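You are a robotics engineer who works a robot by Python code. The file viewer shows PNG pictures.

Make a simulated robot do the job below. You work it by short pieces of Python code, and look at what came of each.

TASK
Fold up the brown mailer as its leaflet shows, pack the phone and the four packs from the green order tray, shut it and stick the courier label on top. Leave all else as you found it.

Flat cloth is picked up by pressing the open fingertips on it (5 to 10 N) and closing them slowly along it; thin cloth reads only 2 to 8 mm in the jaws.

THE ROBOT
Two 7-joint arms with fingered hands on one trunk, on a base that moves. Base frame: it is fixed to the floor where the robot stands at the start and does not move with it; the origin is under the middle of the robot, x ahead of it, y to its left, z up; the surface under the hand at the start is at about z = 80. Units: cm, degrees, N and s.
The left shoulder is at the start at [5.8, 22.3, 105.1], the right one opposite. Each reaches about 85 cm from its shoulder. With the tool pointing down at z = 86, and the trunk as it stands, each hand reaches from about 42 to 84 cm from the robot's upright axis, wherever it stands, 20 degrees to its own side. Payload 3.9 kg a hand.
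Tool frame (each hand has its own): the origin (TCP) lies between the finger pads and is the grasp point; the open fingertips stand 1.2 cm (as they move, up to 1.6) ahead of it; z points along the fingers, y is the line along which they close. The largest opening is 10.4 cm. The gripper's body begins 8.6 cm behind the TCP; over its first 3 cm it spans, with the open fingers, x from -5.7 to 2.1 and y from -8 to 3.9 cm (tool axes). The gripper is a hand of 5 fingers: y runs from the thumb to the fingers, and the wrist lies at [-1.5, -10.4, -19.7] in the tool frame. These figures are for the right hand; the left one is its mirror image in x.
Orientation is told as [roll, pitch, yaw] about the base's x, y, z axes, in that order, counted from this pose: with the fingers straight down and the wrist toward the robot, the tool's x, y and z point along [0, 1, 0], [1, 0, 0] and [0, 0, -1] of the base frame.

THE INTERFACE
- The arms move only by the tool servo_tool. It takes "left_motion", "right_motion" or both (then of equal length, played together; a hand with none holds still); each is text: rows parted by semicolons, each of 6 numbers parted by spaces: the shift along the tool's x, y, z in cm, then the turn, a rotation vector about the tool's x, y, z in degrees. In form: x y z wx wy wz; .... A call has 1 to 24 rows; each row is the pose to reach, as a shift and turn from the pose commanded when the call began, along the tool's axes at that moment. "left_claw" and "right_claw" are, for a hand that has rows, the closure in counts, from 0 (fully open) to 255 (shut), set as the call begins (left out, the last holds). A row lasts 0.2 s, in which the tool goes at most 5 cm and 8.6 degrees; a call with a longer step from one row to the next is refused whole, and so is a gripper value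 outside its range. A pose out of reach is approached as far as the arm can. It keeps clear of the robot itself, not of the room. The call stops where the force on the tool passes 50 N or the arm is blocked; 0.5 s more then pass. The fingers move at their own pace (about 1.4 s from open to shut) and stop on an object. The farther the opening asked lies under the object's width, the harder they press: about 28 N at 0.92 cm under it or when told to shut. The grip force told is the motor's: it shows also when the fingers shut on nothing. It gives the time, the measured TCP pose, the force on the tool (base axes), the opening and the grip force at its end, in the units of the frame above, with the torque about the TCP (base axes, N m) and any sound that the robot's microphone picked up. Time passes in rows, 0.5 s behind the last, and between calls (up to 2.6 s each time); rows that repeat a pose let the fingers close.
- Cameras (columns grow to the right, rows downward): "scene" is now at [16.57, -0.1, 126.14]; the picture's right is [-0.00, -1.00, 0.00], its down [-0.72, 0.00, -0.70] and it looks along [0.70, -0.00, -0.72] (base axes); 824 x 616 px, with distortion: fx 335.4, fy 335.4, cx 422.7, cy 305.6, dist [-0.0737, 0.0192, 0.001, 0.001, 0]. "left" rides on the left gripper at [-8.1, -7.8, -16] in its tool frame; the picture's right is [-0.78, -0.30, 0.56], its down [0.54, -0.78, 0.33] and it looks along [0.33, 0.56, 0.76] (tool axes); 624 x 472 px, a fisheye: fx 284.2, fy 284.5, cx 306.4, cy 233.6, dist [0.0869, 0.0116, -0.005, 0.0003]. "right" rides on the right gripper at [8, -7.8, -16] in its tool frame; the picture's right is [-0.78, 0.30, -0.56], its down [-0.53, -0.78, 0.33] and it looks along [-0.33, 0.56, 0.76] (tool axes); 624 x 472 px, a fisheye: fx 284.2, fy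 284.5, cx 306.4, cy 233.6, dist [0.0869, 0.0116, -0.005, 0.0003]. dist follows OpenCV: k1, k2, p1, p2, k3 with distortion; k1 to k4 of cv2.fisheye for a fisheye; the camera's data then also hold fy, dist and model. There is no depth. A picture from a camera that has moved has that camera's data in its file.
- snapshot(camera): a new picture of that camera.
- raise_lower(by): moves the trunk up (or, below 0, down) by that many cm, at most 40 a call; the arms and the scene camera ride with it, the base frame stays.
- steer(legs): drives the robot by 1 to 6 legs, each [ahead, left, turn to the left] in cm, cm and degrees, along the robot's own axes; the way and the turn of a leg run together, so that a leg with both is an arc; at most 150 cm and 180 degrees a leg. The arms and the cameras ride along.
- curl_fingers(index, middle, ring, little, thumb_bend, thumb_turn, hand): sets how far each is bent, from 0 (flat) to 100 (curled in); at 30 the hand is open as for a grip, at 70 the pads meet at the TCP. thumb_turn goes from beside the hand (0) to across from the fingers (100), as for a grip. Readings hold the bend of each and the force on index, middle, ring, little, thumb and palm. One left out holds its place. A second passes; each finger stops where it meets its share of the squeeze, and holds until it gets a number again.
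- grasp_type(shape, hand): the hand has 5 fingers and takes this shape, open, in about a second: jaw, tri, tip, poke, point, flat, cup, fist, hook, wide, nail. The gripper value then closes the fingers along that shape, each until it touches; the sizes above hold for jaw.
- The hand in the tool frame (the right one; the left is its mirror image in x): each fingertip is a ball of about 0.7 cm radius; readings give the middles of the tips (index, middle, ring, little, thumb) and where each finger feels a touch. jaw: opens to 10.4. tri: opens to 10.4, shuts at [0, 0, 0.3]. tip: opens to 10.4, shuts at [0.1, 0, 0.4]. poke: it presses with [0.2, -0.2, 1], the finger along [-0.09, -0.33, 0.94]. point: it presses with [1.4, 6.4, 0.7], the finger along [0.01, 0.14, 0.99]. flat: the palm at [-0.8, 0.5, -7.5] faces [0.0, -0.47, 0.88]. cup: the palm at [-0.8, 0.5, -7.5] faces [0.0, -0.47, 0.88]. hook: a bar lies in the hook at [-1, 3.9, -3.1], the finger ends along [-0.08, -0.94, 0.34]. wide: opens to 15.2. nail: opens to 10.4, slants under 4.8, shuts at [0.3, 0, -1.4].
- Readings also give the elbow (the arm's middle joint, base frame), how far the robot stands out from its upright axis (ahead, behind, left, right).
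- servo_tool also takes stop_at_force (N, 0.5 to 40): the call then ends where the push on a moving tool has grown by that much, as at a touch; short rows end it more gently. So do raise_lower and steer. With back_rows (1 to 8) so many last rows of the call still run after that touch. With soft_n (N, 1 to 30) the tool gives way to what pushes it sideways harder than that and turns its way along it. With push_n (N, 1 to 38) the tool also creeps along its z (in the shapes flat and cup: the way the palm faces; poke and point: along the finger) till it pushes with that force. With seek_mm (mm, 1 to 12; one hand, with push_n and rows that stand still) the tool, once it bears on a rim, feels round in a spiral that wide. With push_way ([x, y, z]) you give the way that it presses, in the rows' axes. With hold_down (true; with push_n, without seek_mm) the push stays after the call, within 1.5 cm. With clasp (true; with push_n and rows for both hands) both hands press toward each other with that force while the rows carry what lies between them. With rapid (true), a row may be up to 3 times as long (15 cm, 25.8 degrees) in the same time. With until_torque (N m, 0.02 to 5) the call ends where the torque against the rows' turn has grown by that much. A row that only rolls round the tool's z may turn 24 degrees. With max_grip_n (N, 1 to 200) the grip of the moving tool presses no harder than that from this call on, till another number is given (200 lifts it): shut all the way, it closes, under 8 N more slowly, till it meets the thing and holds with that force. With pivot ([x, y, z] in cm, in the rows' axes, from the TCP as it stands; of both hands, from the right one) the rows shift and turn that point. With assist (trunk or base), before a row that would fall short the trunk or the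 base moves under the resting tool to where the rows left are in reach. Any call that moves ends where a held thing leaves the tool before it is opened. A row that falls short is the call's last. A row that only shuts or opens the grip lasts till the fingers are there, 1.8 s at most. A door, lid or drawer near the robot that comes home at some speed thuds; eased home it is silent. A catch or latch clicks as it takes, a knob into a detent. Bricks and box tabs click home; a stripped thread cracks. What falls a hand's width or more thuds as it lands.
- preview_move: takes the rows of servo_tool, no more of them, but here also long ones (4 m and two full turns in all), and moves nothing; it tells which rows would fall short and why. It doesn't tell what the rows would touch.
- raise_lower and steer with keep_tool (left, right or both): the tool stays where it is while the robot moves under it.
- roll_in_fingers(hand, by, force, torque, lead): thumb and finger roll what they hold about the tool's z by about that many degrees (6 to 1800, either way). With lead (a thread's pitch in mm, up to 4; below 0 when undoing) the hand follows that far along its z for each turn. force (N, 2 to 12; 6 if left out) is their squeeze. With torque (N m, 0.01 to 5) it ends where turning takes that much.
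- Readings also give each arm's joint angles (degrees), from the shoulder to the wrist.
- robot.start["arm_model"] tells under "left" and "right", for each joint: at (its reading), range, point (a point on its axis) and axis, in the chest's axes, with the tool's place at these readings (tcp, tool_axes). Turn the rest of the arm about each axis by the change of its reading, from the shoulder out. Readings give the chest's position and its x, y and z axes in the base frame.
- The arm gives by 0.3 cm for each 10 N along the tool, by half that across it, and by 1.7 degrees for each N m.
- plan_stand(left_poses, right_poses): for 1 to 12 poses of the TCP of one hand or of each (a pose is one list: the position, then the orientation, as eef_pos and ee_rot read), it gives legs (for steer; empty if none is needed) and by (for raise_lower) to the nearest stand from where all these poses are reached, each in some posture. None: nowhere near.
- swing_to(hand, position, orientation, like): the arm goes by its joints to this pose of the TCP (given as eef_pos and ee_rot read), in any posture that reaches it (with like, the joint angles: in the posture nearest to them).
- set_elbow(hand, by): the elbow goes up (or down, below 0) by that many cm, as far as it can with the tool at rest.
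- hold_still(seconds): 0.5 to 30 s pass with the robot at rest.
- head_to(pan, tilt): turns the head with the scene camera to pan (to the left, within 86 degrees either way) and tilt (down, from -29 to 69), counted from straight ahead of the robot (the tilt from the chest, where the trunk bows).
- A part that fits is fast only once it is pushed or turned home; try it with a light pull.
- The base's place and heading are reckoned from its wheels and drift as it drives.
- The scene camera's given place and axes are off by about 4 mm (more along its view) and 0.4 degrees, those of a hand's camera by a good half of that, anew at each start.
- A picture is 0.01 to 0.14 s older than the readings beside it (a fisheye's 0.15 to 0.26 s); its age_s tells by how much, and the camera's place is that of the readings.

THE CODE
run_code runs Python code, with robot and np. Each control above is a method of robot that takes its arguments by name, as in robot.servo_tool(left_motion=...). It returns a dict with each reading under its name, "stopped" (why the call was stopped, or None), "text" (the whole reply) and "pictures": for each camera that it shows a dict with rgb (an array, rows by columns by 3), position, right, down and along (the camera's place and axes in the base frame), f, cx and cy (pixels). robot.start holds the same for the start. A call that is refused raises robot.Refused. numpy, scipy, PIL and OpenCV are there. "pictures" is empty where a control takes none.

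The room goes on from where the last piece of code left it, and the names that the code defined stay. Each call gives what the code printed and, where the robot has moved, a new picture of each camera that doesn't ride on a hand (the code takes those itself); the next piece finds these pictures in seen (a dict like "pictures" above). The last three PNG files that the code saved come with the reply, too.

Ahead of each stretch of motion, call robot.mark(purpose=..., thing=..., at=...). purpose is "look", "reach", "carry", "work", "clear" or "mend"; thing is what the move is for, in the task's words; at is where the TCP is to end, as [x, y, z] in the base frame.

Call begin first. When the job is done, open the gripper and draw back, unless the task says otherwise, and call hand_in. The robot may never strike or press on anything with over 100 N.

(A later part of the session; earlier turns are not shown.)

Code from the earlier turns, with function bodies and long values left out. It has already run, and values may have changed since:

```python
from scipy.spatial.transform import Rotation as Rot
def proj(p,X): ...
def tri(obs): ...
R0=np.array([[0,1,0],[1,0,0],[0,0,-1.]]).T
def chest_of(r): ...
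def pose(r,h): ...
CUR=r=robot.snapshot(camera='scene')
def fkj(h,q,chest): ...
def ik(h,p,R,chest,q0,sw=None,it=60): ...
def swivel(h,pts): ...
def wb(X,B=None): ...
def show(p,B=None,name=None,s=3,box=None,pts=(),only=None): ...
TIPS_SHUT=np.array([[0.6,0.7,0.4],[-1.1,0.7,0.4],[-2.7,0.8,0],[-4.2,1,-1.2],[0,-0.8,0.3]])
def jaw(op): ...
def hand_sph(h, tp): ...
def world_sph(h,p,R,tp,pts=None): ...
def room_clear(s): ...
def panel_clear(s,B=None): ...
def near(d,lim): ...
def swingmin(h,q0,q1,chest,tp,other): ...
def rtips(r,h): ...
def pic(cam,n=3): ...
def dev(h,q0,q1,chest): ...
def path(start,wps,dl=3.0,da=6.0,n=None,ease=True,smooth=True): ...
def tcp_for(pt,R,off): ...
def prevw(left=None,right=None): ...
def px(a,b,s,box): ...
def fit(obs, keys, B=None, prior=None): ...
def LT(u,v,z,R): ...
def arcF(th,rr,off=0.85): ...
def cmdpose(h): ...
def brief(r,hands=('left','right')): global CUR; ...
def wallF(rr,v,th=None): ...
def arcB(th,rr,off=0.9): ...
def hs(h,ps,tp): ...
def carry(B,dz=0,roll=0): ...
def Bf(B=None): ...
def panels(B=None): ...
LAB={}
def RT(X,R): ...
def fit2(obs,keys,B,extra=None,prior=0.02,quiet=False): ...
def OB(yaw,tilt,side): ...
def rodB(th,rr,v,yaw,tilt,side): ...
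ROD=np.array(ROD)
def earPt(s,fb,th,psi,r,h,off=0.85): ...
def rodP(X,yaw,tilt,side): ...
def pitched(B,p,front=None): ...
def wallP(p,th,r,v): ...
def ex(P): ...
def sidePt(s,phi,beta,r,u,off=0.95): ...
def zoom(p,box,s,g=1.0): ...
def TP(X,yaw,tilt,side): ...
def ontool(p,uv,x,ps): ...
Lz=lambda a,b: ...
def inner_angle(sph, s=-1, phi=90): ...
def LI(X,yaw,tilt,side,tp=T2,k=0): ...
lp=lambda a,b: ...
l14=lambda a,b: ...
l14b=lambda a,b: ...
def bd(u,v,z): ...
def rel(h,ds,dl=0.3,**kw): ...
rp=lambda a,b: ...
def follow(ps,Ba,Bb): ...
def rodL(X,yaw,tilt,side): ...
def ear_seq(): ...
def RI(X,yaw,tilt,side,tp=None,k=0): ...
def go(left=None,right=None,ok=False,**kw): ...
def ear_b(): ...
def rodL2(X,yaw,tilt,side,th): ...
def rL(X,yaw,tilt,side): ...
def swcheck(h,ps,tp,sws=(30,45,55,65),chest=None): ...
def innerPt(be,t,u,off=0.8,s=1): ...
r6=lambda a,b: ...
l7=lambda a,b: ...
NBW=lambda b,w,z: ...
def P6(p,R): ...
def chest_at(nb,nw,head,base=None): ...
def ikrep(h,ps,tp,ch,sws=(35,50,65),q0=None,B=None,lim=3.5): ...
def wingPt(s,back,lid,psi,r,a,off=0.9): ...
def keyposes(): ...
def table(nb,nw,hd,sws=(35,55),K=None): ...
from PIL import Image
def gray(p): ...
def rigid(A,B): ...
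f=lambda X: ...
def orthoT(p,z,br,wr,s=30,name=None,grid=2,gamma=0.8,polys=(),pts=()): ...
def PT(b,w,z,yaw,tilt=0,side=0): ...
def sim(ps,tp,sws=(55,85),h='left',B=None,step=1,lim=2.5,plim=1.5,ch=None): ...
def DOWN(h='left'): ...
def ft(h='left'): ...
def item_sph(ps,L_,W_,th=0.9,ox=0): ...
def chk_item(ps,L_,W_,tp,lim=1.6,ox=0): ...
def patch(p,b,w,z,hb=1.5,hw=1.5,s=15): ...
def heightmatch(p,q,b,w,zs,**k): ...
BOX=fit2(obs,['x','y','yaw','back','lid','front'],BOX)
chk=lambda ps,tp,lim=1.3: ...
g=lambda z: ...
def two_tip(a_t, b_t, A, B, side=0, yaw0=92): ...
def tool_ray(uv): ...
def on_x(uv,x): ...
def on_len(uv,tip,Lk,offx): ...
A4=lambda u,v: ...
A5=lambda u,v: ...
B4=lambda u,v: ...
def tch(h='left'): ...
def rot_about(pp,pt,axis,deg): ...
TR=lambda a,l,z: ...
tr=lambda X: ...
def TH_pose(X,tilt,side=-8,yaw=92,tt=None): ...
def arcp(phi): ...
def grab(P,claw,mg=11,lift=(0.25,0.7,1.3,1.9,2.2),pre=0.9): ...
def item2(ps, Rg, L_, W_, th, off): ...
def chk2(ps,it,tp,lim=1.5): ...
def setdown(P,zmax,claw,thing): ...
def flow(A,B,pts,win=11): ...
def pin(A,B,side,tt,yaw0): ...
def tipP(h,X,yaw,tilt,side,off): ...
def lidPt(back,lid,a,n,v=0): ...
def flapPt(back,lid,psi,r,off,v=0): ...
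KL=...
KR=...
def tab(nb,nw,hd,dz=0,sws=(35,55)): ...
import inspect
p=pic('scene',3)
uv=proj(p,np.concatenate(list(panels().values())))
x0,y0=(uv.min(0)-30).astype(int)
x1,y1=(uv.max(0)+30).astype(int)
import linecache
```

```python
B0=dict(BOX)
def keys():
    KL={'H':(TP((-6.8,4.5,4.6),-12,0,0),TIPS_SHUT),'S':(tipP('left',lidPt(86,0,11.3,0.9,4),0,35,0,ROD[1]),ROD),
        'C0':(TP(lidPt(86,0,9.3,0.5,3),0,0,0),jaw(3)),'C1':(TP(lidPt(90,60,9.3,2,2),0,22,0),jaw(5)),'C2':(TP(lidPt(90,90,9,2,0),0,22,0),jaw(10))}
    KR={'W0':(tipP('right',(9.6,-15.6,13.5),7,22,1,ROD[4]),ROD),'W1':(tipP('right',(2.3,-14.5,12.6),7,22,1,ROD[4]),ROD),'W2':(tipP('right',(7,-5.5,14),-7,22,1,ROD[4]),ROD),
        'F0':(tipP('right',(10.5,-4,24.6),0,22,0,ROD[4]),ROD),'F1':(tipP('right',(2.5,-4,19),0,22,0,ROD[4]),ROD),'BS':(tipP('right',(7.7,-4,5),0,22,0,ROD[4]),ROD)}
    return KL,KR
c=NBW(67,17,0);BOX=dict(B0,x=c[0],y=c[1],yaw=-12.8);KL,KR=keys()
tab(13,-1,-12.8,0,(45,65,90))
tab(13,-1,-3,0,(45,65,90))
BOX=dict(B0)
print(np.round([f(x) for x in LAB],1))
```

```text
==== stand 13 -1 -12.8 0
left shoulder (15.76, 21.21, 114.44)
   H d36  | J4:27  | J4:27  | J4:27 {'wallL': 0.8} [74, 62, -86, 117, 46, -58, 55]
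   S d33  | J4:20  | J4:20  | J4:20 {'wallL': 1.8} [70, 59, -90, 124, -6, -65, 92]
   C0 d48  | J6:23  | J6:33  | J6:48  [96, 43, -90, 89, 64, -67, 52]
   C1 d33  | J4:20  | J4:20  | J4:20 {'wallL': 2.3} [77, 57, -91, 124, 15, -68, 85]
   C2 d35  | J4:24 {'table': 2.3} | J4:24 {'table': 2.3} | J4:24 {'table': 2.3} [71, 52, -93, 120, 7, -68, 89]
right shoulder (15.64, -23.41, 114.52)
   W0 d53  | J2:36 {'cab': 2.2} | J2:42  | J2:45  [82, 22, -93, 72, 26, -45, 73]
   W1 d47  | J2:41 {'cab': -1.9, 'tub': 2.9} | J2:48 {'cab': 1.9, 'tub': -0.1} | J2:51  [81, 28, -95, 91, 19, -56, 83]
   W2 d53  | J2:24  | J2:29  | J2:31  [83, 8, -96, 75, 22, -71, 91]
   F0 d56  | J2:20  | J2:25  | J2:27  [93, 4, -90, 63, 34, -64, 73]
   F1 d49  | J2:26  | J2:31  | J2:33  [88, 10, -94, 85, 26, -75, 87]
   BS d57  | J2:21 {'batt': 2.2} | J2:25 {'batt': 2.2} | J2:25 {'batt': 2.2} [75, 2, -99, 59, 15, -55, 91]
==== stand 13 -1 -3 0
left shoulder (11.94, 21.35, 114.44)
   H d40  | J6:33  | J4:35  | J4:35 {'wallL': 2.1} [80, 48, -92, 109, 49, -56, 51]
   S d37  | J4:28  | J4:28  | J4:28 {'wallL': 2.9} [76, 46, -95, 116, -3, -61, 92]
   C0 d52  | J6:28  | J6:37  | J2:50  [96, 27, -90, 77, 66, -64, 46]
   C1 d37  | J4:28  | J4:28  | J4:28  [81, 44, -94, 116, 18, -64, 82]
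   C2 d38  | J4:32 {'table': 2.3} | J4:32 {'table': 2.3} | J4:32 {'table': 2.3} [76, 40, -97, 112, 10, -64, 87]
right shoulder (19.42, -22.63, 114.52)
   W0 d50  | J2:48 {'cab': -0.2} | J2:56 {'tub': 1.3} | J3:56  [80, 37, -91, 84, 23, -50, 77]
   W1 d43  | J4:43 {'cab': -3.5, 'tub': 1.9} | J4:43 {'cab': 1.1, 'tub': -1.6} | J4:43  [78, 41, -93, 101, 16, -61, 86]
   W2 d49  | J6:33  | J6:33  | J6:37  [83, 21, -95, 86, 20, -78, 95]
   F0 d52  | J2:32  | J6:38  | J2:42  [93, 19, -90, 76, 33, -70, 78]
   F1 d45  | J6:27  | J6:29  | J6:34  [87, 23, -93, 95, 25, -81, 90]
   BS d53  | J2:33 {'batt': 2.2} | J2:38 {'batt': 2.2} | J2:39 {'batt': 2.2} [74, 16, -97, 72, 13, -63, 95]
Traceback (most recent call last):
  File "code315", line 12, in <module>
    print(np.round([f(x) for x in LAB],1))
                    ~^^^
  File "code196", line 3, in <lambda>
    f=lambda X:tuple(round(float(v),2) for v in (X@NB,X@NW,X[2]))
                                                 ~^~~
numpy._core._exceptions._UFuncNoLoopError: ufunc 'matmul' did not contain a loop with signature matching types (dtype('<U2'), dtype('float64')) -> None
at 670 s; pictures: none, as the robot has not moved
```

```python
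KL,KR=keys()
tab(13,-1,-8,4,(45,70,90))
tab(14,0,-12.8,6,(45,70,90))
print(LAB)
print(CUR['text'])
```

```text
==== stand 13 -1 -8 4
left shoulder (13.9, 21.36, 118.44)
   H d39  | J4:32  | J4:32  | J4:32  [76, 42, -96, 112, 38, -60, 65]
   S d37  | J4:28  | J4:28  | J4:28  [74, 38, -101, 116, -10, -72, 98]
   C0 d50  | J6:27  | J6:38  | J2:48  [92, 25, -91, 83, 58, -66, 58]
   C1 d36  | J4:27  | J4:27  | J4:27  [78, 36, -99, 117, 10, -73, 92]
   C2 d39  | J4:33 {'table': 2.3} | J4:33 {'table': 2.3} | J4:33 {'table': 2.3} [74, 32, -103, 111, 4, -72, 96]
right shoulder (17.51, -23.11, 118.52)
   W0 d49  | J2:51 {'cab': -0.4, 'tub': -0.9} | J4:59 {'tub': 0.4} | J3:58  [74, 42, -89, 85, 18, -44, 77]
   W1 d43  | J4:42 {'cab': -2.9, 'tub': -2.8} | J4:42 {'tub': -1.4} | J4:42  [71, 47, -90, 102, 10, -54, 85]
   W2 d47  | J6:39 {'cab': 1.4} | J6:39  | J6:41  [78, 28, -96, 91, 15, -74, 96]
   F0 d49  | J6:38  | J6:42  | J6:48  [89, 27, -91, 85, 28, -67, 80]
   F1 d43  | J6:33 {'cab': 1.6} | J6:34  | J6:38  [83, 31, -95, 102, 19, -77, 92]
   BS d52  | J2:38 {'cab': 1.9, 'batt': 1.6} | J2:45 {'batt': 1.6} | J2:45 {'batt': 1.6} [70, 22, -97, 75, 6, -59, 97]
==== stand 14 0 -12.8 6
left shoulder (16.77, 22.21, 120.44)
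   H d37  | J4:28  | J4:28  | J4:28  [72, 47, -96, 116, 32, -61, 71]
   S d36  | J4:26  | J4:26  | J4:26  [70, 41, -102, 118, -14, -77, 101]
   C0 d47  | J6:26  | J6:36  | J6:47  [89, 32, -91, 91, 54, -68, 64]
   C1 d35  | J4:24  | J4:24  | J4:24  [75, 40, -100, 120, 5, -77, 96]
   C2 d38  | J4:31 {'table': 2.3} | J4:31 {'table': 2.3} | J4:31 {'table': 2.3} [70, 35, -104, 113, 0, -76, 100]
right shoulder (16.64, -22.41, 120.52)
   W0 d51  | J2:48 {'cab': 1.5, 'tub': 0.5} | J2:57 {'tub': 2.0} | J3:56  [73, 36, -91, 80, 16, -40, 77]
   W1 d45  | J4:46 {'cab': -1.2, 'tub': -1.9} | J4:46 {'tub': -0.1} | J4:46  [70, 42, -92, 98, 8, -51, 86]
   W2 d48  | J2:38 {'cab': 3.0} | J6:42  | J6:44  [76, 23, -97, 88, 13, -71, 97]
   F0 d50  | J2:35  | J2:43  | J2:45  [87, 22, -92, 82, 27, -64, 81]
   F1 d44  | J6:37 {'cab': 3.0} | J6:38  | J6:41  [81, 26, -96, 99, 17, -74, 92]
   BS d54  | J2:34 {'batt': 1.6} | J2:40 {'batt': 1.6} | J2:40 {'batt': 1.6} [68, 17, -99, 70, 4, -55, 98]
{'FL': array([102.14191907, -17.52118049,  87.77135757]), 'FR': array([103.64614883, -24.91764316,  87.88473034]), 'NR': array([ 93.04059273, -27.62408382,  87.44561758]), 'NL': array([ 91.16127125, -20.16670469,  87.5105031 ]), 'pNLtop': array([ 94.00241763, -17.43198472,  87.31862545]), 'pNLbot': array([ 93.92820657, -17.44936123,  80.44050062]), 'pNRbot': array([ 96.36051246, -28.62057102,  80.5253542 ]), 'pFLtop': array([104.405914  , -15.04407257,  87.3785933 ])}
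t: 669.9
left_eef_pos: [94.98, 11.21, 87.84]
left_ee_rot: [0.1, -7.3, -15.7]
left_contact_force: [0.7, 0.3, -0.4]
left_wrist_torque: [0.0, -0.02, 0.05]
left_opening: 1.92
left_grip_force: 0.2
left_shape: jaw
left_bend: [62.0, 62.0, 62.0, 62.0, 63.0, 100.0]
left_finger forces: [0.0, 0.0, 0.1, 0.0, 0.0, 0.1]
left_fingertips: [[-0.66, 1.63, 0.43], [1.08, 1.67, 0.38], [2.78, 1.8, -0.07], [4.17, 1.99, -1.21], [-0.01, -1.85, 0.31]]
left_joint angles: [35.3, 59.7, -12.8, 72.0, 49.6, -58.0, 12.0]
left_elbow: [55.41, 27.8, 101.12]
right_eef_pos: [43.31, -41.67, 95.18]
right_ee_rot: [-0.5, -7.1, -48.0]
right_contact_force: [0.2, -0.4, -0.3]
right_wrist_torque: [-0.03, 0.0, 0.02]
right_opening: 2.63
right_grip_force: 0.0
right_shape: jaw
right_bend: [59.0, 59.0, 59.0, 59.0, 60.0, 100.0]
right_finger forces: [0.0, 0.0, 0.0, 0.1, 0.0, 0.0]
right_fingertips: [[0.56, 2.11, 0.44], [-1.05, 2.01, 0.35], [-2.7, 2.18, 0.01], [-4.28, 2.33, -1.14], [0.07, -2.26, 0.32]]
right_joint angles: [91.9, 40.5, -90.5, 130.4, 44.7, -98.7, 99.0]
right_elbow: [14.45, -56.7, 113.63]
left joints allow a turn about the tool's z of: [60.0, -110.0]
trunk travel left (down, up): [-26.2, 12.9]
robot x, y, heading: [15.21, -5.16, -35.4]
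stands out: [59.9, 38.8, 66.6, 48.1]
chest position: [14.27, -4.67, 114.68]
chest axes: [[0.8121, -0.5802, -0.0622], [0.5812, 0.8137, -0.0014], [0.0514, -0.035, 0.9981]]
head pan, tilt: [39.9, 44.9]
stops so far: 1
at 670 s; pictures: none, as the robot has not moved
```

```python
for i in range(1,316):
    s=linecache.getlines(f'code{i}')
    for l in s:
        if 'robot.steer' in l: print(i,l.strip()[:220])
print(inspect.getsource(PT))
P1=PT(70,28,93,-10,4,0)
ps=path(cmdpose('left'),[P1],dl=3.5)
sim(ps,rtips(CUR,'left'),sws=(45,60),step=2,lim=4,plim=5)
# turn with the left tool kept, right riding
x,y,h0=CUR['robot x, y, heading'];o=np.array([x,y,0.])
for t in (0,.33,.66,1):
    nb,nw,hd=16+(13.5-16)*t,-1.66+(-0.5+1.66)*t,h0+(-10-h0)*t
    ch=chest_at(nb,nw,hd);q=np.array(CUR['right_joint angles']);p_,R_,pts,_=fkj('right',q,ch);sp=world_sph('right',p_,R_,rtips(CUR,'right'),pts)
    print(t,f(p_),near(room_clear(sp),8),near(panel_clear(sp,BOX),8), ikrep('left',P1,rtips(CUR,'left'),ch,sws=(55,)))
```

```text
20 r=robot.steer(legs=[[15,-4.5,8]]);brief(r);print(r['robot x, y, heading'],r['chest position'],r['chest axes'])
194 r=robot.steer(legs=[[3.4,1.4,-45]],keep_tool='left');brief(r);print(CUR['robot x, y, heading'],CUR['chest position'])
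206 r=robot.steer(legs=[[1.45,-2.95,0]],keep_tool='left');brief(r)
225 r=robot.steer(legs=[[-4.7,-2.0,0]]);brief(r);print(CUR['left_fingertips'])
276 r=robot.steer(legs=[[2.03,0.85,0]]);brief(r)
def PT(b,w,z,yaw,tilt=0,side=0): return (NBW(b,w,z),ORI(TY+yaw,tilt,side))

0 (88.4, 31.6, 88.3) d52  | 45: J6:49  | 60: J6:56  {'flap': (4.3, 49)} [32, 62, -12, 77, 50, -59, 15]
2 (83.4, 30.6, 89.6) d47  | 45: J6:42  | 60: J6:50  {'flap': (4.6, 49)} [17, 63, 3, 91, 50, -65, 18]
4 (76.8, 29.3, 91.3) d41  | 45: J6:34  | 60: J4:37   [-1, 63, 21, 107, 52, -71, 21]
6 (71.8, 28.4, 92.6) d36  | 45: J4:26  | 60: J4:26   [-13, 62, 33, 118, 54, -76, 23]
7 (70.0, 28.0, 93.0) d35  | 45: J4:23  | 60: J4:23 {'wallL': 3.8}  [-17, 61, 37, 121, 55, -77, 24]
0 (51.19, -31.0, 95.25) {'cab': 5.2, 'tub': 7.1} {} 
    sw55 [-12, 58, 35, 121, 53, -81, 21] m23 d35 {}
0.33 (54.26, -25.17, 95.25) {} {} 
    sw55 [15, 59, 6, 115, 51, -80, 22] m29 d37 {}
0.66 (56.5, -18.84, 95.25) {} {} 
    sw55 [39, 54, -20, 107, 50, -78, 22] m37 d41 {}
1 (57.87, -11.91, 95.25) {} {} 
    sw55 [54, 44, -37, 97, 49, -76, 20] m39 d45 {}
at 670 s; pictures: none, as the robot has not moved
```

```python
P1=PT(71,28,93.5,-10,4,0)
robot.mark(purpose='reach',thing='brown mailer (front wall, to hold it)',at=P1[0].round(1).tolist())
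r=robot.raise_lower(by=4);brief(r)
r=go(left=path(cmdpose('left'),[P1],dl=3.5))
```

```text
t 671.1 stopped: None
left [94.93, 11.2, 91.64] [-0.1, -7.1, -15.8] F [0.5, -0.2, -0.3] op 1.92 g 0.0 ff [0.1, 0.0, 0.0, 0.0, 0.0, 0.1] q [35, 55, -8, 69, 46, -60, 8] sw 50 {}
right [43.31, -41.63, 99.18] [-0.6, -7.0, -48.0] F [-0.4, -0.7, 0.4] op 2.63 g 0.1 ff [0.0, 0.0, 0.1, 0.1, 0.0, 0.1] q [61, 34, -58, 129, 28, -113, 76] sw 62 {'tub': 1.5}
t 673.8 stopped: None
left [75.5, 11.59, 93.68] [-0.1, -4.4, -22.3] F [-0.3, -0.1, 0.2] op 1.92 g 0.1 ff [0.0, 0.1, 0.1, 0.1, 0.0, 0.1] q [-16, 59, 29, 117, 50, -72, 23] sw 61 {}
at 674 s; pictures: scene
```

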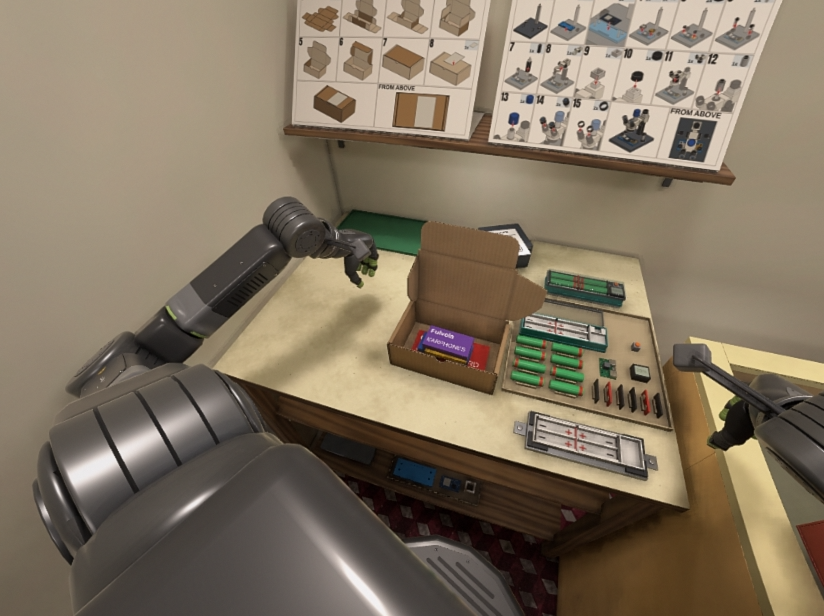

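```python
brief(CUR);print(CUR['right_elbow'],f(np.array(CUR['right_elbow'])),CUR['chest position'],CUR['chest axes'],CUR['trunk travel left (down, up)'])
x,y,h0=CUR['robot x, y, heading']
for sw in (62,80,90,100):
    q,e,pts=ik('right',*pose(CUR,'right'),chest_of(CUR),np.array(CUR['right_joint angles']),sw);o=f'{sw} {f(pts[3])} {q.round()}'
    for t in (0,.33,.66,1):
        ch=chest_at(16-2.5*t,-1.66+1.16*t,h0+(-10-h0)*t);p_,R_,pts,_=fkj('right',q,ch);sp=world_sph('right',p_,R_,rtips(CUR,'right'),pts);o+=str(near(room_clear(sp),8))
    print(o)
```

```text
t 673.8 stopped: None
left [75.5, 11.59, 93.68] [-0.1, -4.4, -22.3] F [-0.3, -0.1, 0.2] op 1.92 g 0.1 ff [0.0, 0.1, 0.1, 0.1, 0.0, 0.1] q [-16, 59, 29, 117, 50, -72, 23] sw 61 {}
right [43.27, -41.68, 99.24] [-0.4, -7.2, -48.0] F [-0.1, -0.3, -0.2] op 2.63 g 0.0 ff [0.0, 0.0, 0.0, 0.1, 0.0, 0.1] q [61, 34, -59, 129, 28, -113, 76] sw 62 {'tub': 1.7}
[14.23, -52.88, 105.23] (25.58, -48.43, 105.23) [13.55, -4.24, 118.82] [[0.8134, -0.5809, -0.03], [0.5811, 0.8138, -0.0013], [0.0252, -0.0163, 0.9995]] [-30.2, 8.9]
62 (25.32, -48.17, 105.22) [  61.   34.  -59.  128.   28. -112.   76.]{'cab': 7.9, 'tub': 1.6}{'cab': 7.9, 'tub': 1.6}{'cab': 7.9, 'tub': 1.6}{'cab': 7.9, 'tub': 2.4}
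80 (25.5, -50.97, 113.3) [  79.   39.  -79.  128.   39. -103.   91.]{}{}{}{}
90 (25.67, -51.39, 118.05) [ 90.  40. -91. 128.  44. -97.  98.]{}{}{}{}
100 (25.88, -50.98, 122.79) [ 101.   39. -103.  128.   48.  -90.  104.]{}{}{}{}
at 674 s; pictures: none, as the robot has not moved
```

```python
robot.mark(purpose='reach',thing='brown mailer (stand square to it, elbow clear of the counter)',at=[59,-22,99])
r=robot.set_elbow(hand='right',by=14);brief(r,['right'])
q=np.array(CUR['right_joint angles']);assert swivel('right',fkj('right',q,chest_of(CUR))[2])>80
r=robot.steer(legs=[[-2.4,1.1,24]],keep_tool='left');brief(r);x,y,h=CUR['robot x, y, heading'];print(f(np.array([x,y,0])),h)
```

```text
t 675.2 stopped: None
right [43.25, -41.69, 99.22] [-0.4, -7.2, -48.0] F [-0.3, -0.1, 0.6] op 2.63 g 0.1 ff [0.0, 0.0, 0.0, 0.0, 0.0, 0.1] q [90, 40, -91, 129, 44, -97, 98] sw 90 {}
t 679.3 stopped: None
left [75.55, 11.4, 93.49] [-0.2, -3.9, -22.6] F [-0.1, -0.2, 0.2] op 1.92 g 0.1 ff [0.0, 0.0, 0.0, 0.0, 0.0, 0.1] q [44, 38, -27, 94, 42, -76, 14] sw 46 {}
right [53.73, -25.27, 99.19] [-0.4, -7.1, -24.1] F [0.3, -0.2, -0.4] op 2.63 g 0.0 ff [0.1, 0.0, 0.0, 0.1, 0.0, 0.0] q [90, 40, -91, 129, 44, -98, 98] sw 90 {}
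(13.57, -0.1, 0.0) -11.7
at 679 s; pictures: scene
```

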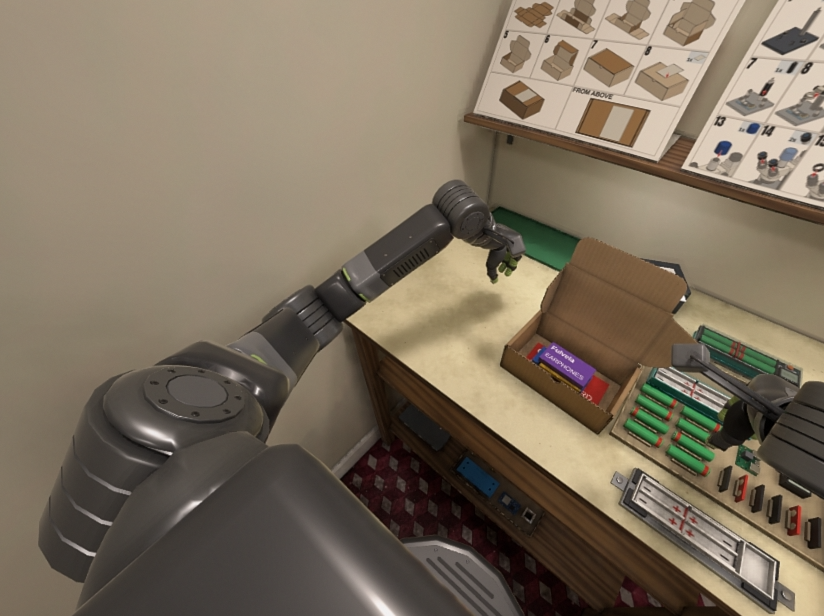

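```python
robot.mark(purpose='look',thing='brown mailer',at=list(pose(CUR,'left')[0].round(1)))
r=robot.head_to(pan=6,tilt=48);brief(r,[])
S=pic('scene');L=pic('left');R_=pic('right')
ONLY=['front','back','lid','flap','wingL','wingR','sL','sR']
def sbox(p,m=25,B=None):
    uv=proj(p,np.concatenate(list(panels(B).values())));x0,y0=(uv.min(0)-m).astype(int);x1,y1=(uv.max(0)+m).astype(int);return (int(x0),int(y0),int(x1),int(y1))
bs=sbox(S);print(bs)
show(S,BOX,'s.png',5,bs,only=ONLY);show(L,BOX,'l.png',2,only=ONLY);show(R_,BOX,'r.png',2,only=ONLY)
```

```text
t 680.7 stopped: None
(325, 168, 523, 383)
at 681 s; pictures: scene, s.png, l.png, r.png
```

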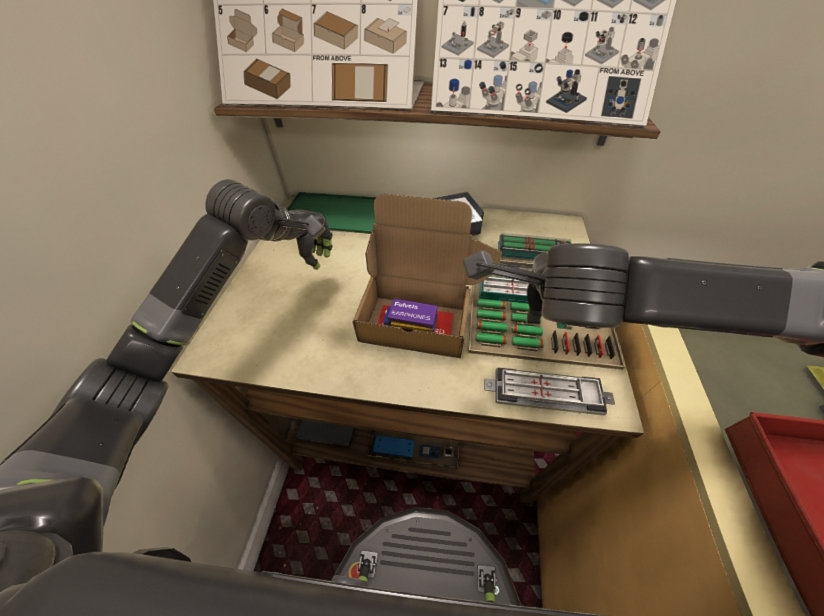

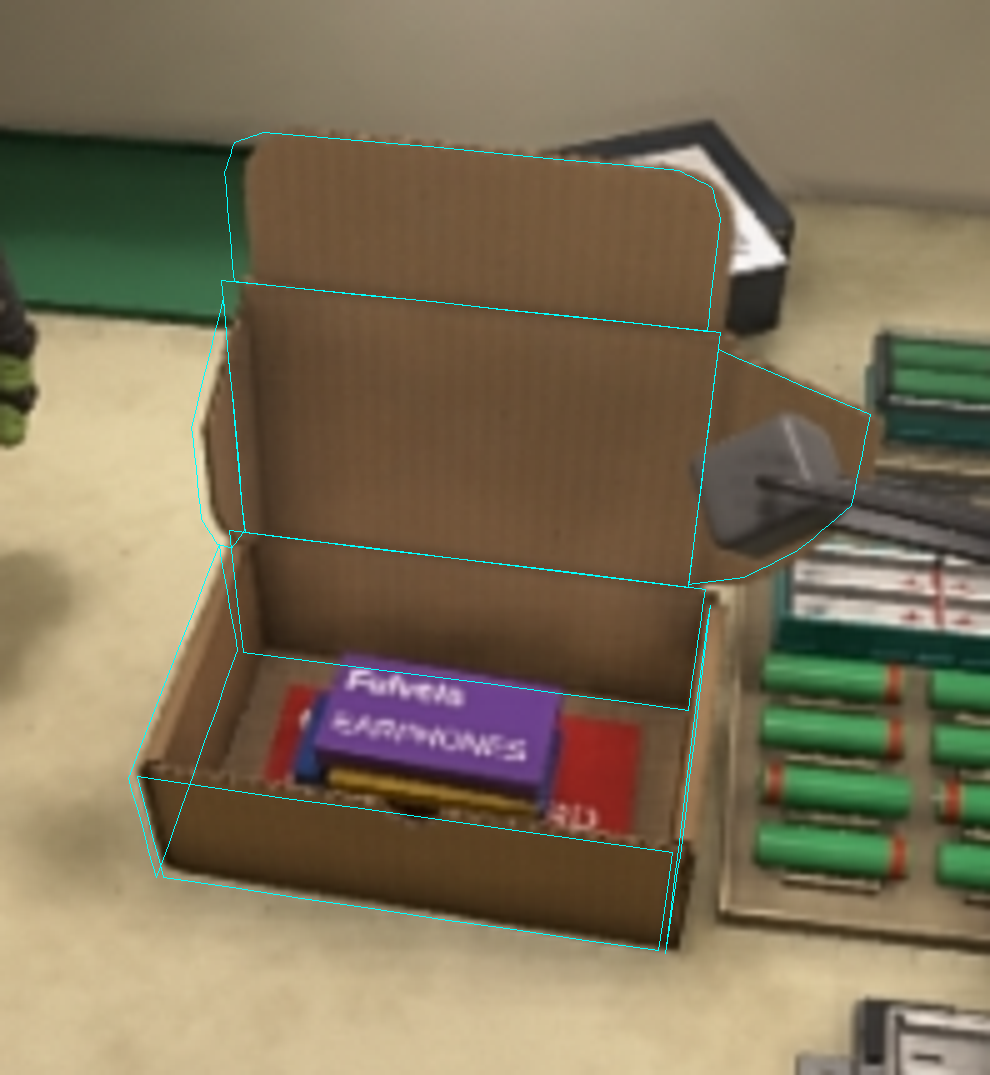

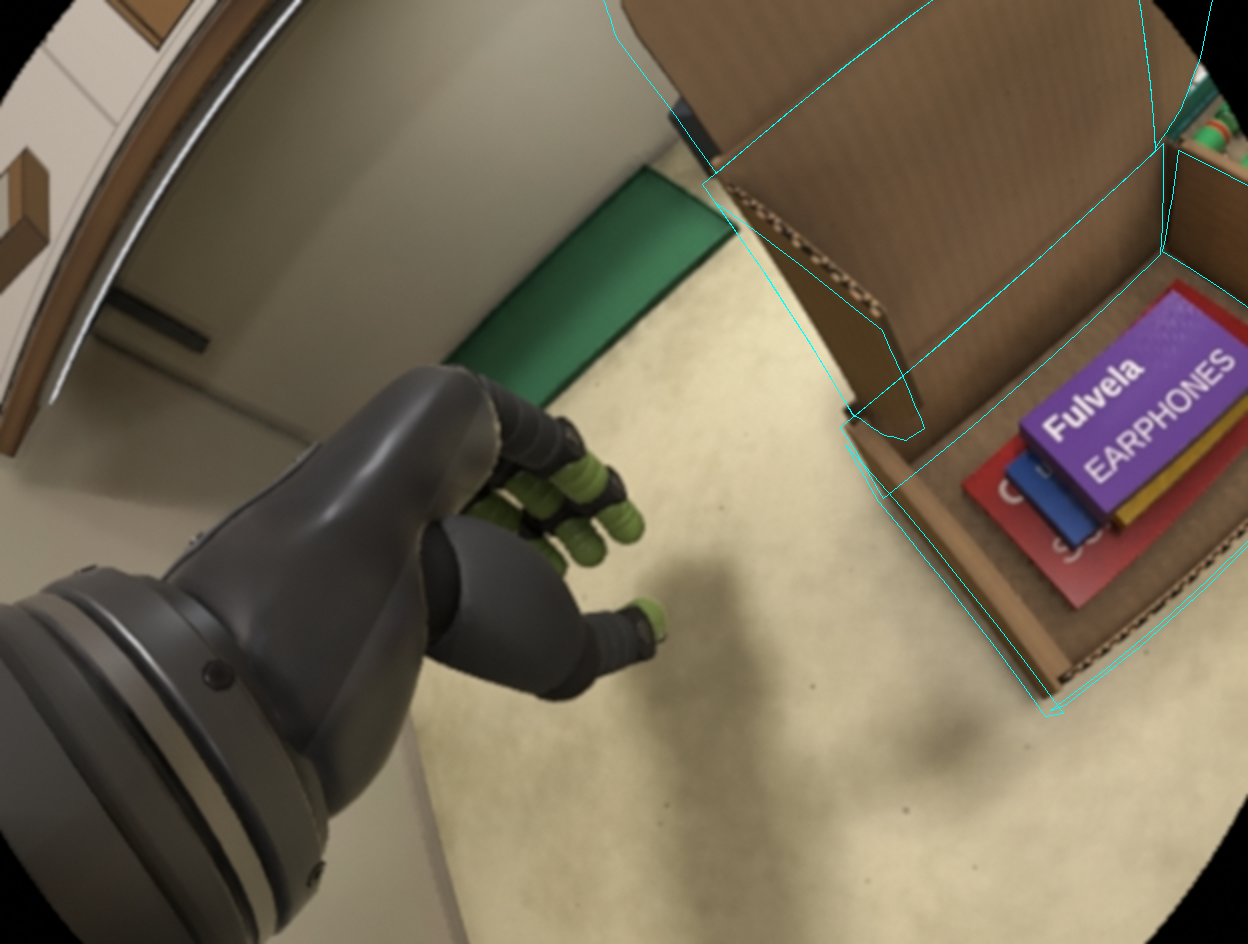

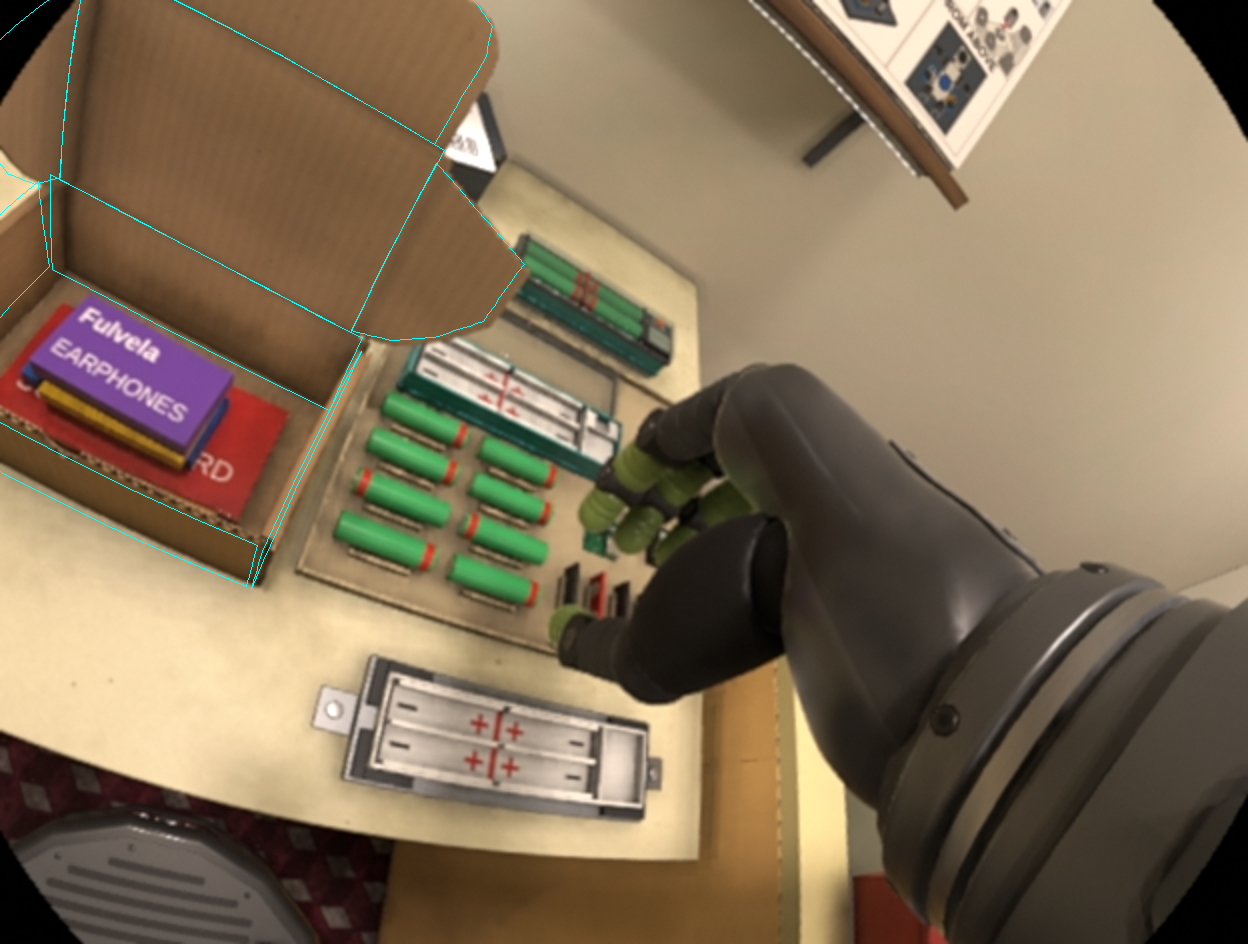

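```python
bl=(330,30,624,380);br=(0,0,290,320)
zoom(L,bl,4,0.75).save('l.png');zoom(R_,br,4,0.75).save('r.png');zoom(S,bs,6,0.75).save('s.png')
```

```text
at 681 s; pictures: l.png, r.png, s.png
```

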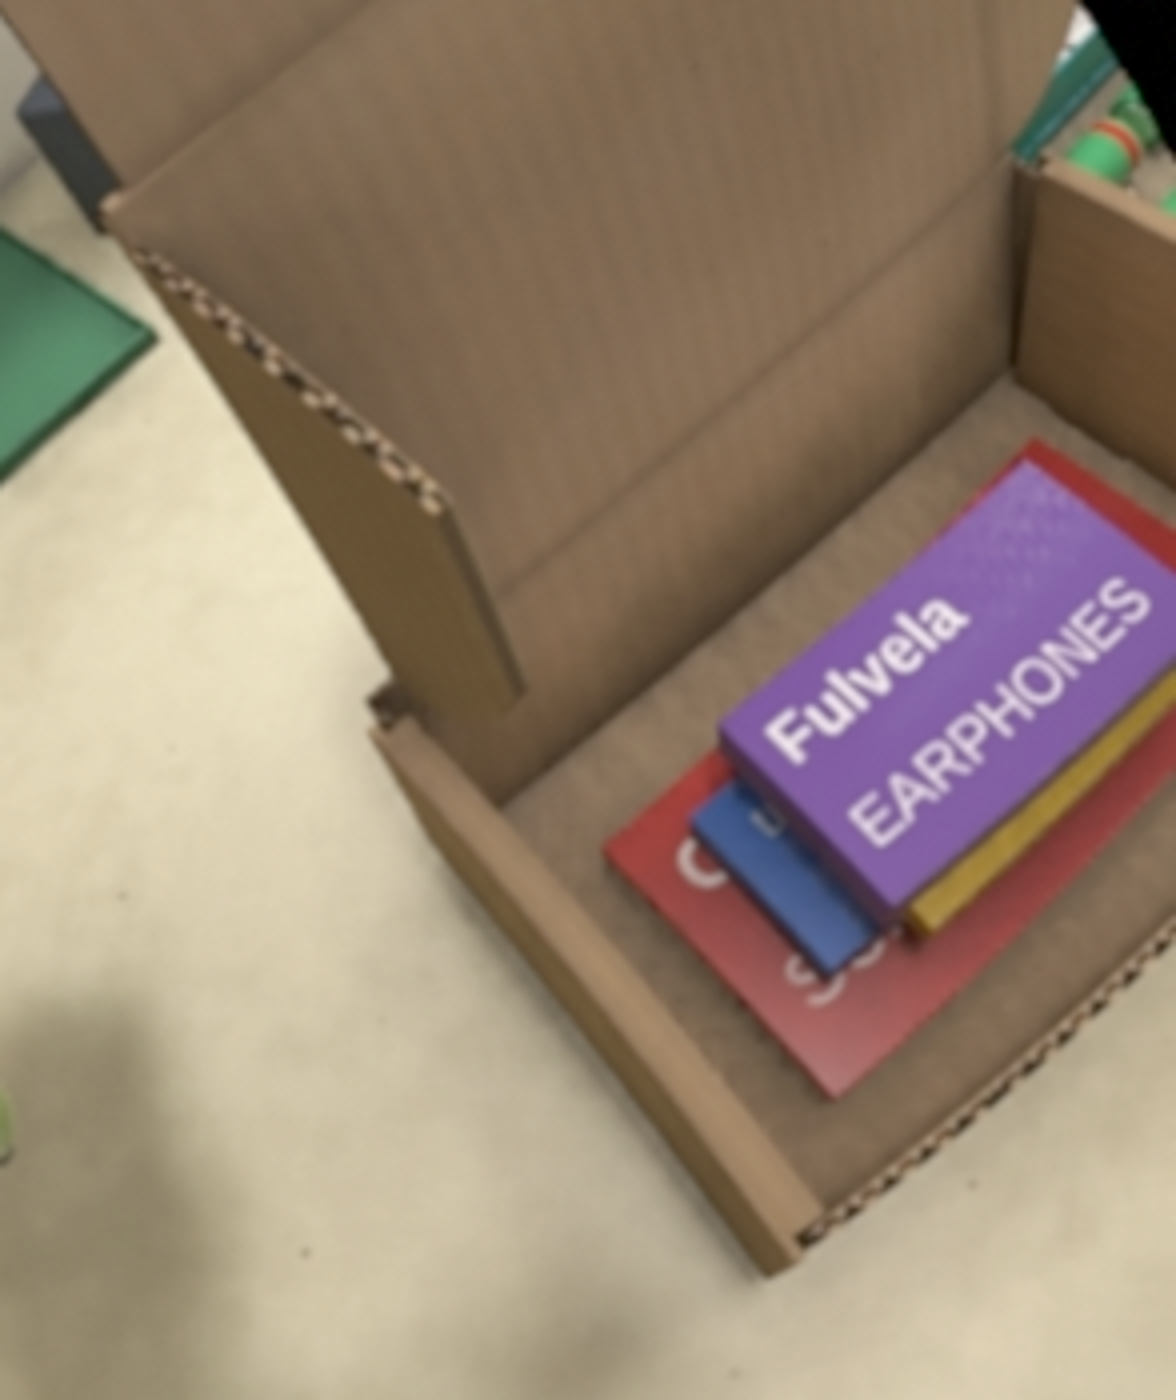

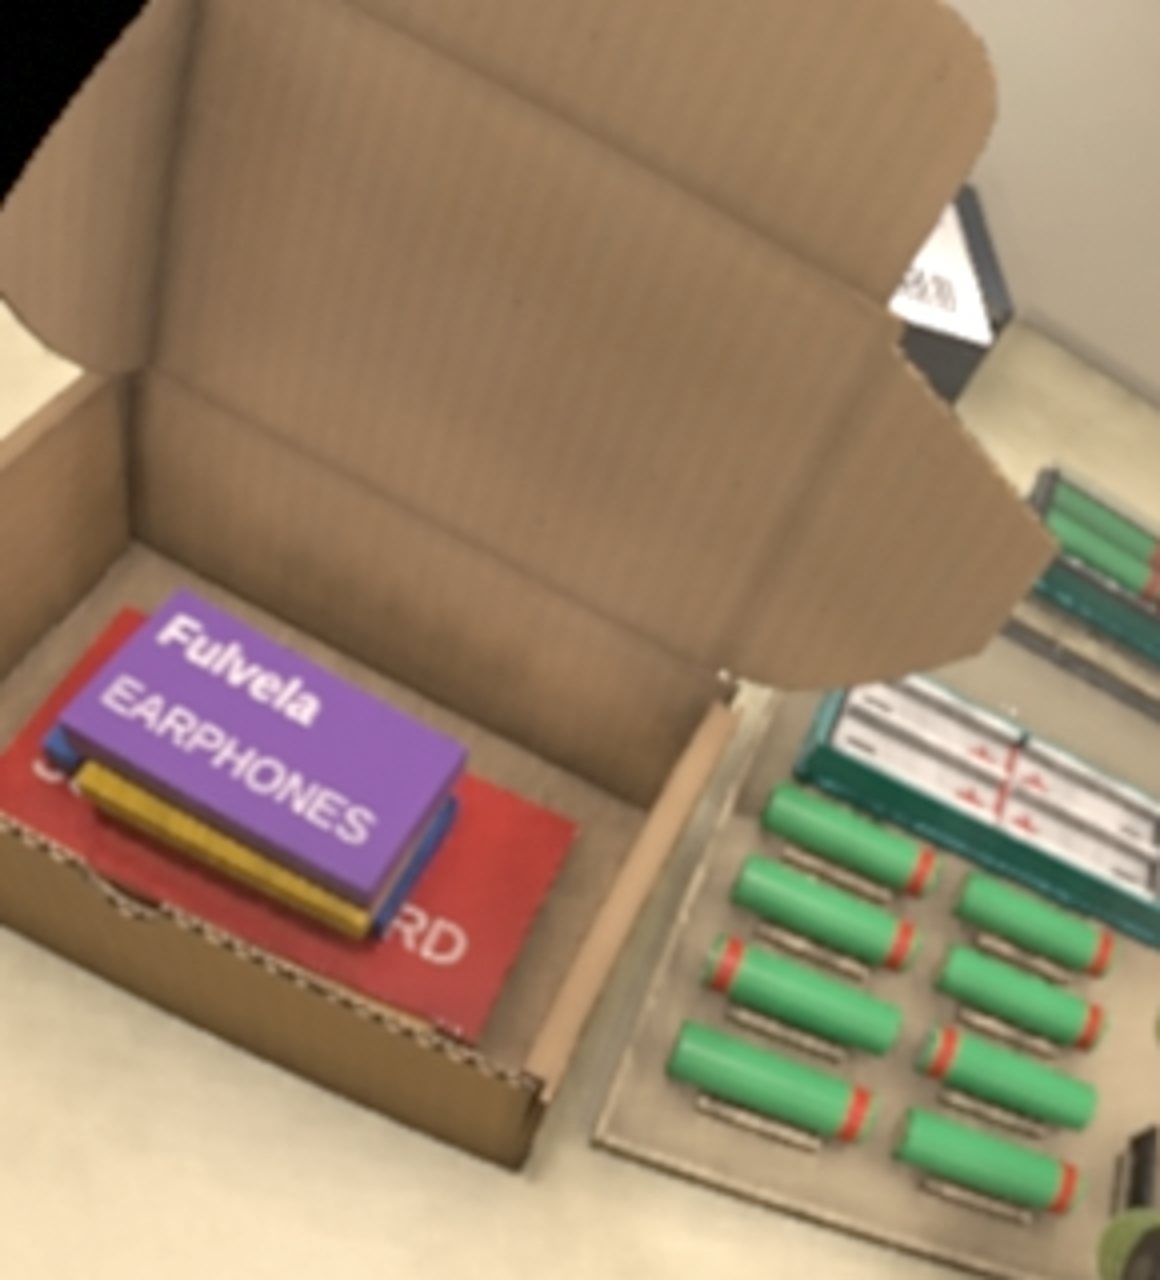

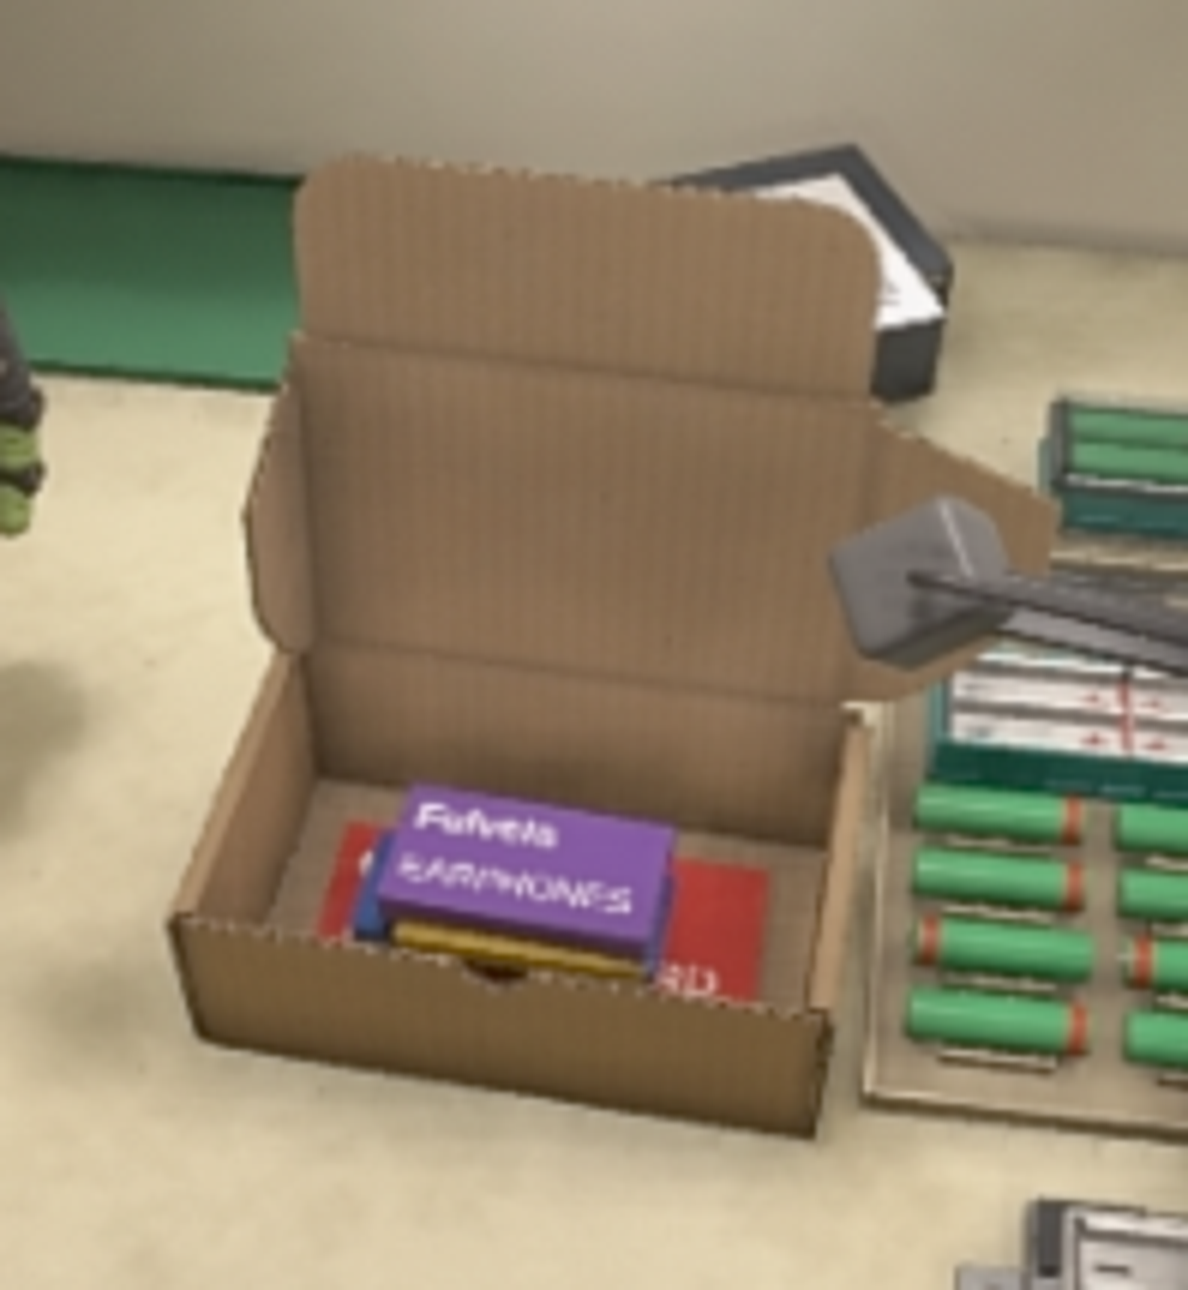

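```python
s_=lambda a,b:px(a,b,6,bs);l_=lambda a,b:px(a,b,4,bl);r_=lambda a,b:px(a,b,4,br)
obs=[(S,s_(178,918),'front',2),(S,s_(822,1018),'front',3),(S,s_(198,1036),'base',3),(S,s_(817,1136),'base',0),(S,s_(293,338),'lid',2),(S,s_(876,402),'lid',3),(S,s_(246,512),'wingL',4),(S,s_(1058,503),'wingR',4),(S,s_(858,710),'back',3),
(L,l_(803,1240),'front',2),(L,l_(767,1275),'base',3),(L,l_(106,205),'lid',2),(L,l_(443,508),'wingL',4),(L,l_(521,690),'wingL',3),(L,l_(378,700),'back',2),(L,l_(1032,160),'back',3),
(R_,r_(533,1082),'front',3),(R_,r_(521,1169),'base',0),(R_,r_(901,320),'lid',3),(R_,r_(1060,543),'wingR',4),(R_,r_(981,652),'wingR',3),(R_,r_(735,682),'back',3)]
Bq=fit2(obs,['x','y','yaw','back','front','lid','wingL','wingR'],BOX)
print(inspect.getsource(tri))
for nm,ob in {'fL':[(S,s_(178,918)),(L,l_(803,1240))],'fR':[(S,s_(822,1018)),(R_,r_(533,1082))],'bL':[(S,s_(198,1036)),(L,l_(767,1275))],'bR':[(S,s_(817,1136)),(R_,r_(521,1169))],'lidL':[(S,s_(293,338)),(L,l_(106,205))],'lidR':[(S,s_(876,402)),(R_,r_(901,320))],'wL4':[(S,s_(246,512)),(L,l_(443,508))],'wR4':[(S,s_(1058,503)),(R_,r_(1060,543))],'backR':[(S,s_(858,710)),(L,l_(1032,160)),(R_,r_(735,682))],'flapRootL':[(S,s_(305,341)),(L,l_(125,190))],'flapRootR':[(S,s_(865,398)),(R_,r_(886,306))]}.items():
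    t=tri(*ob) if False else tri(ob);X=t[0] if isinstance(t,tuple) else t;print(nm,wb(X,Bq).round(2),t[1] if isinstance(t,tuple) else '')
print([wb(x,Bq).round(2) for x in panels(Bq)['lid']])
```

```text
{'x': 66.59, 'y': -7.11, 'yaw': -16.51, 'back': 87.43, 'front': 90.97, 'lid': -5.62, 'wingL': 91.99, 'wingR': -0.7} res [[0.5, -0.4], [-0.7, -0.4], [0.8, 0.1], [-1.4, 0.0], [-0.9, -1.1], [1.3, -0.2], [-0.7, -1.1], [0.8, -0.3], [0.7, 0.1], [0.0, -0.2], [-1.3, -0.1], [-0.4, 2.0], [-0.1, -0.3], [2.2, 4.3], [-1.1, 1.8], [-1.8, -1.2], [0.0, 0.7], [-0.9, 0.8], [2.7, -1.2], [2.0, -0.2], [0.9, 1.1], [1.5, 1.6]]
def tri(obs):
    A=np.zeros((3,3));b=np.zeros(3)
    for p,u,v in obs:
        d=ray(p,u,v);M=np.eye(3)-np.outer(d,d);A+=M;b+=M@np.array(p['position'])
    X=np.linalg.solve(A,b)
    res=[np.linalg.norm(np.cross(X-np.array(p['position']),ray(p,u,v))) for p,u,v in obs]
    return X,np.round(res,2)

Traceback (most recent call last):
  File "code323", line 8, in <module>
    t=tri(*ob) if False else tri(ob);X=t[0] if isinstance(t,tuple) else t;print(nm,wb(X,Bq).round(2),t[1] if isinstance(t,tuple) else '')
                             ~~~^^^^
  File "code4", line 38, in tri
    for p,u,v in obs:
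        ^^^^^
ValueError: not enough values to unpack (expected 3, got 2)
at 681 s; pictures: none, as the robot has not moved
```

```python
T3=lambda ob:tri([(p,uv[0],uv[1]) for p,uv in ob])
for nm,ob in {'fL':[(S,s_(178,918)),(L,l_(803,1240))],'fR':[(S,s_(822,1018)),(R_,r_(533,1082))],'bL':[(S,s_(198,1036)),(L,l_(767,1275))],'bR':[(S,s_(817,1136)),(R_,r_(521,1169))],'lidL':[(S,s_(293,338)),(L,l_(106,205))],'lidR':[(S,s_(876,402)),(R_,r_(901,320))],'wL4':[(S,s_(246,512)),(L,l_(443,508))],'wR4':[(S,s_(1058,503)),(R_,r_(1060,543))],'backR':[(S,s_(858,710)),(L,l_(1032,160)),(R_,r_(735,682))],'flapRootL':[(S,s_(305,341)),(L,l_(125,190))],'flapRootR':[(S,s_(865,398)),(R_,r_(886,306))],'floorBL':[(S,s_(318,778)),(R_,r_(135,540))],'purpleBL':[(S,s_(412,785)),(L,l_(722,725)),(R_,r_(181,590))],'purpleFL':[(S,s_(378,890)),(L,l_(890,908)),(R_,r_(61,720))]}.items():
    X,e=T3(ob);print(nm,wb(X,Bq).round(2),e)
print([wb(x,Bq).round(2) for x in panels(Bq)['lid']])
```

```text
fL [-6.35 10.52  7.05] [0.05 0.05]
fR [ -6.18 -10.53   6.85] [0.09 0.09]
bL [-6.55 10.78  0.41] [0.08 0.08]
bR [ -6.3  -10.96   0.08] [0.11 0.11]
lidL [ 8.57  9.6  19.55] [0.14 0.14]
lidR [ 9.63 -9.5  18.74] [0. 0.]
wL4 [ 2.23  9.47 17.39] [0.06 0.06]
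wR4 [  8.57 -15.76  16.42] [0.01 0.01]
backR [  6.52 -10.29   7.68] [0.05 0.12 0.11]
flapRootL [ 8.63  9.22 19.48] [0.17 0.17]
flapRootR [ 9.28 -9.1  19.07] [0.04 0.04]
floorBL [ 6.13 10.1   0.2 ] [0.04 0.04]
purpleBL [2.41 4.9  5.04] [0.1  0.11 0.06]
purpleFL [-2.55  4.97  4.95] [0.08 0.02 0.08]
[array([ 6.76, -9.75,  7.44]), array([6.76, 9.75, 7.44]), array([ 8.52,  9.75, 19.67]), array([ 8.52, -9.75, 19.67])]
at 681 s; pictures: none, as the robot has not moved
```

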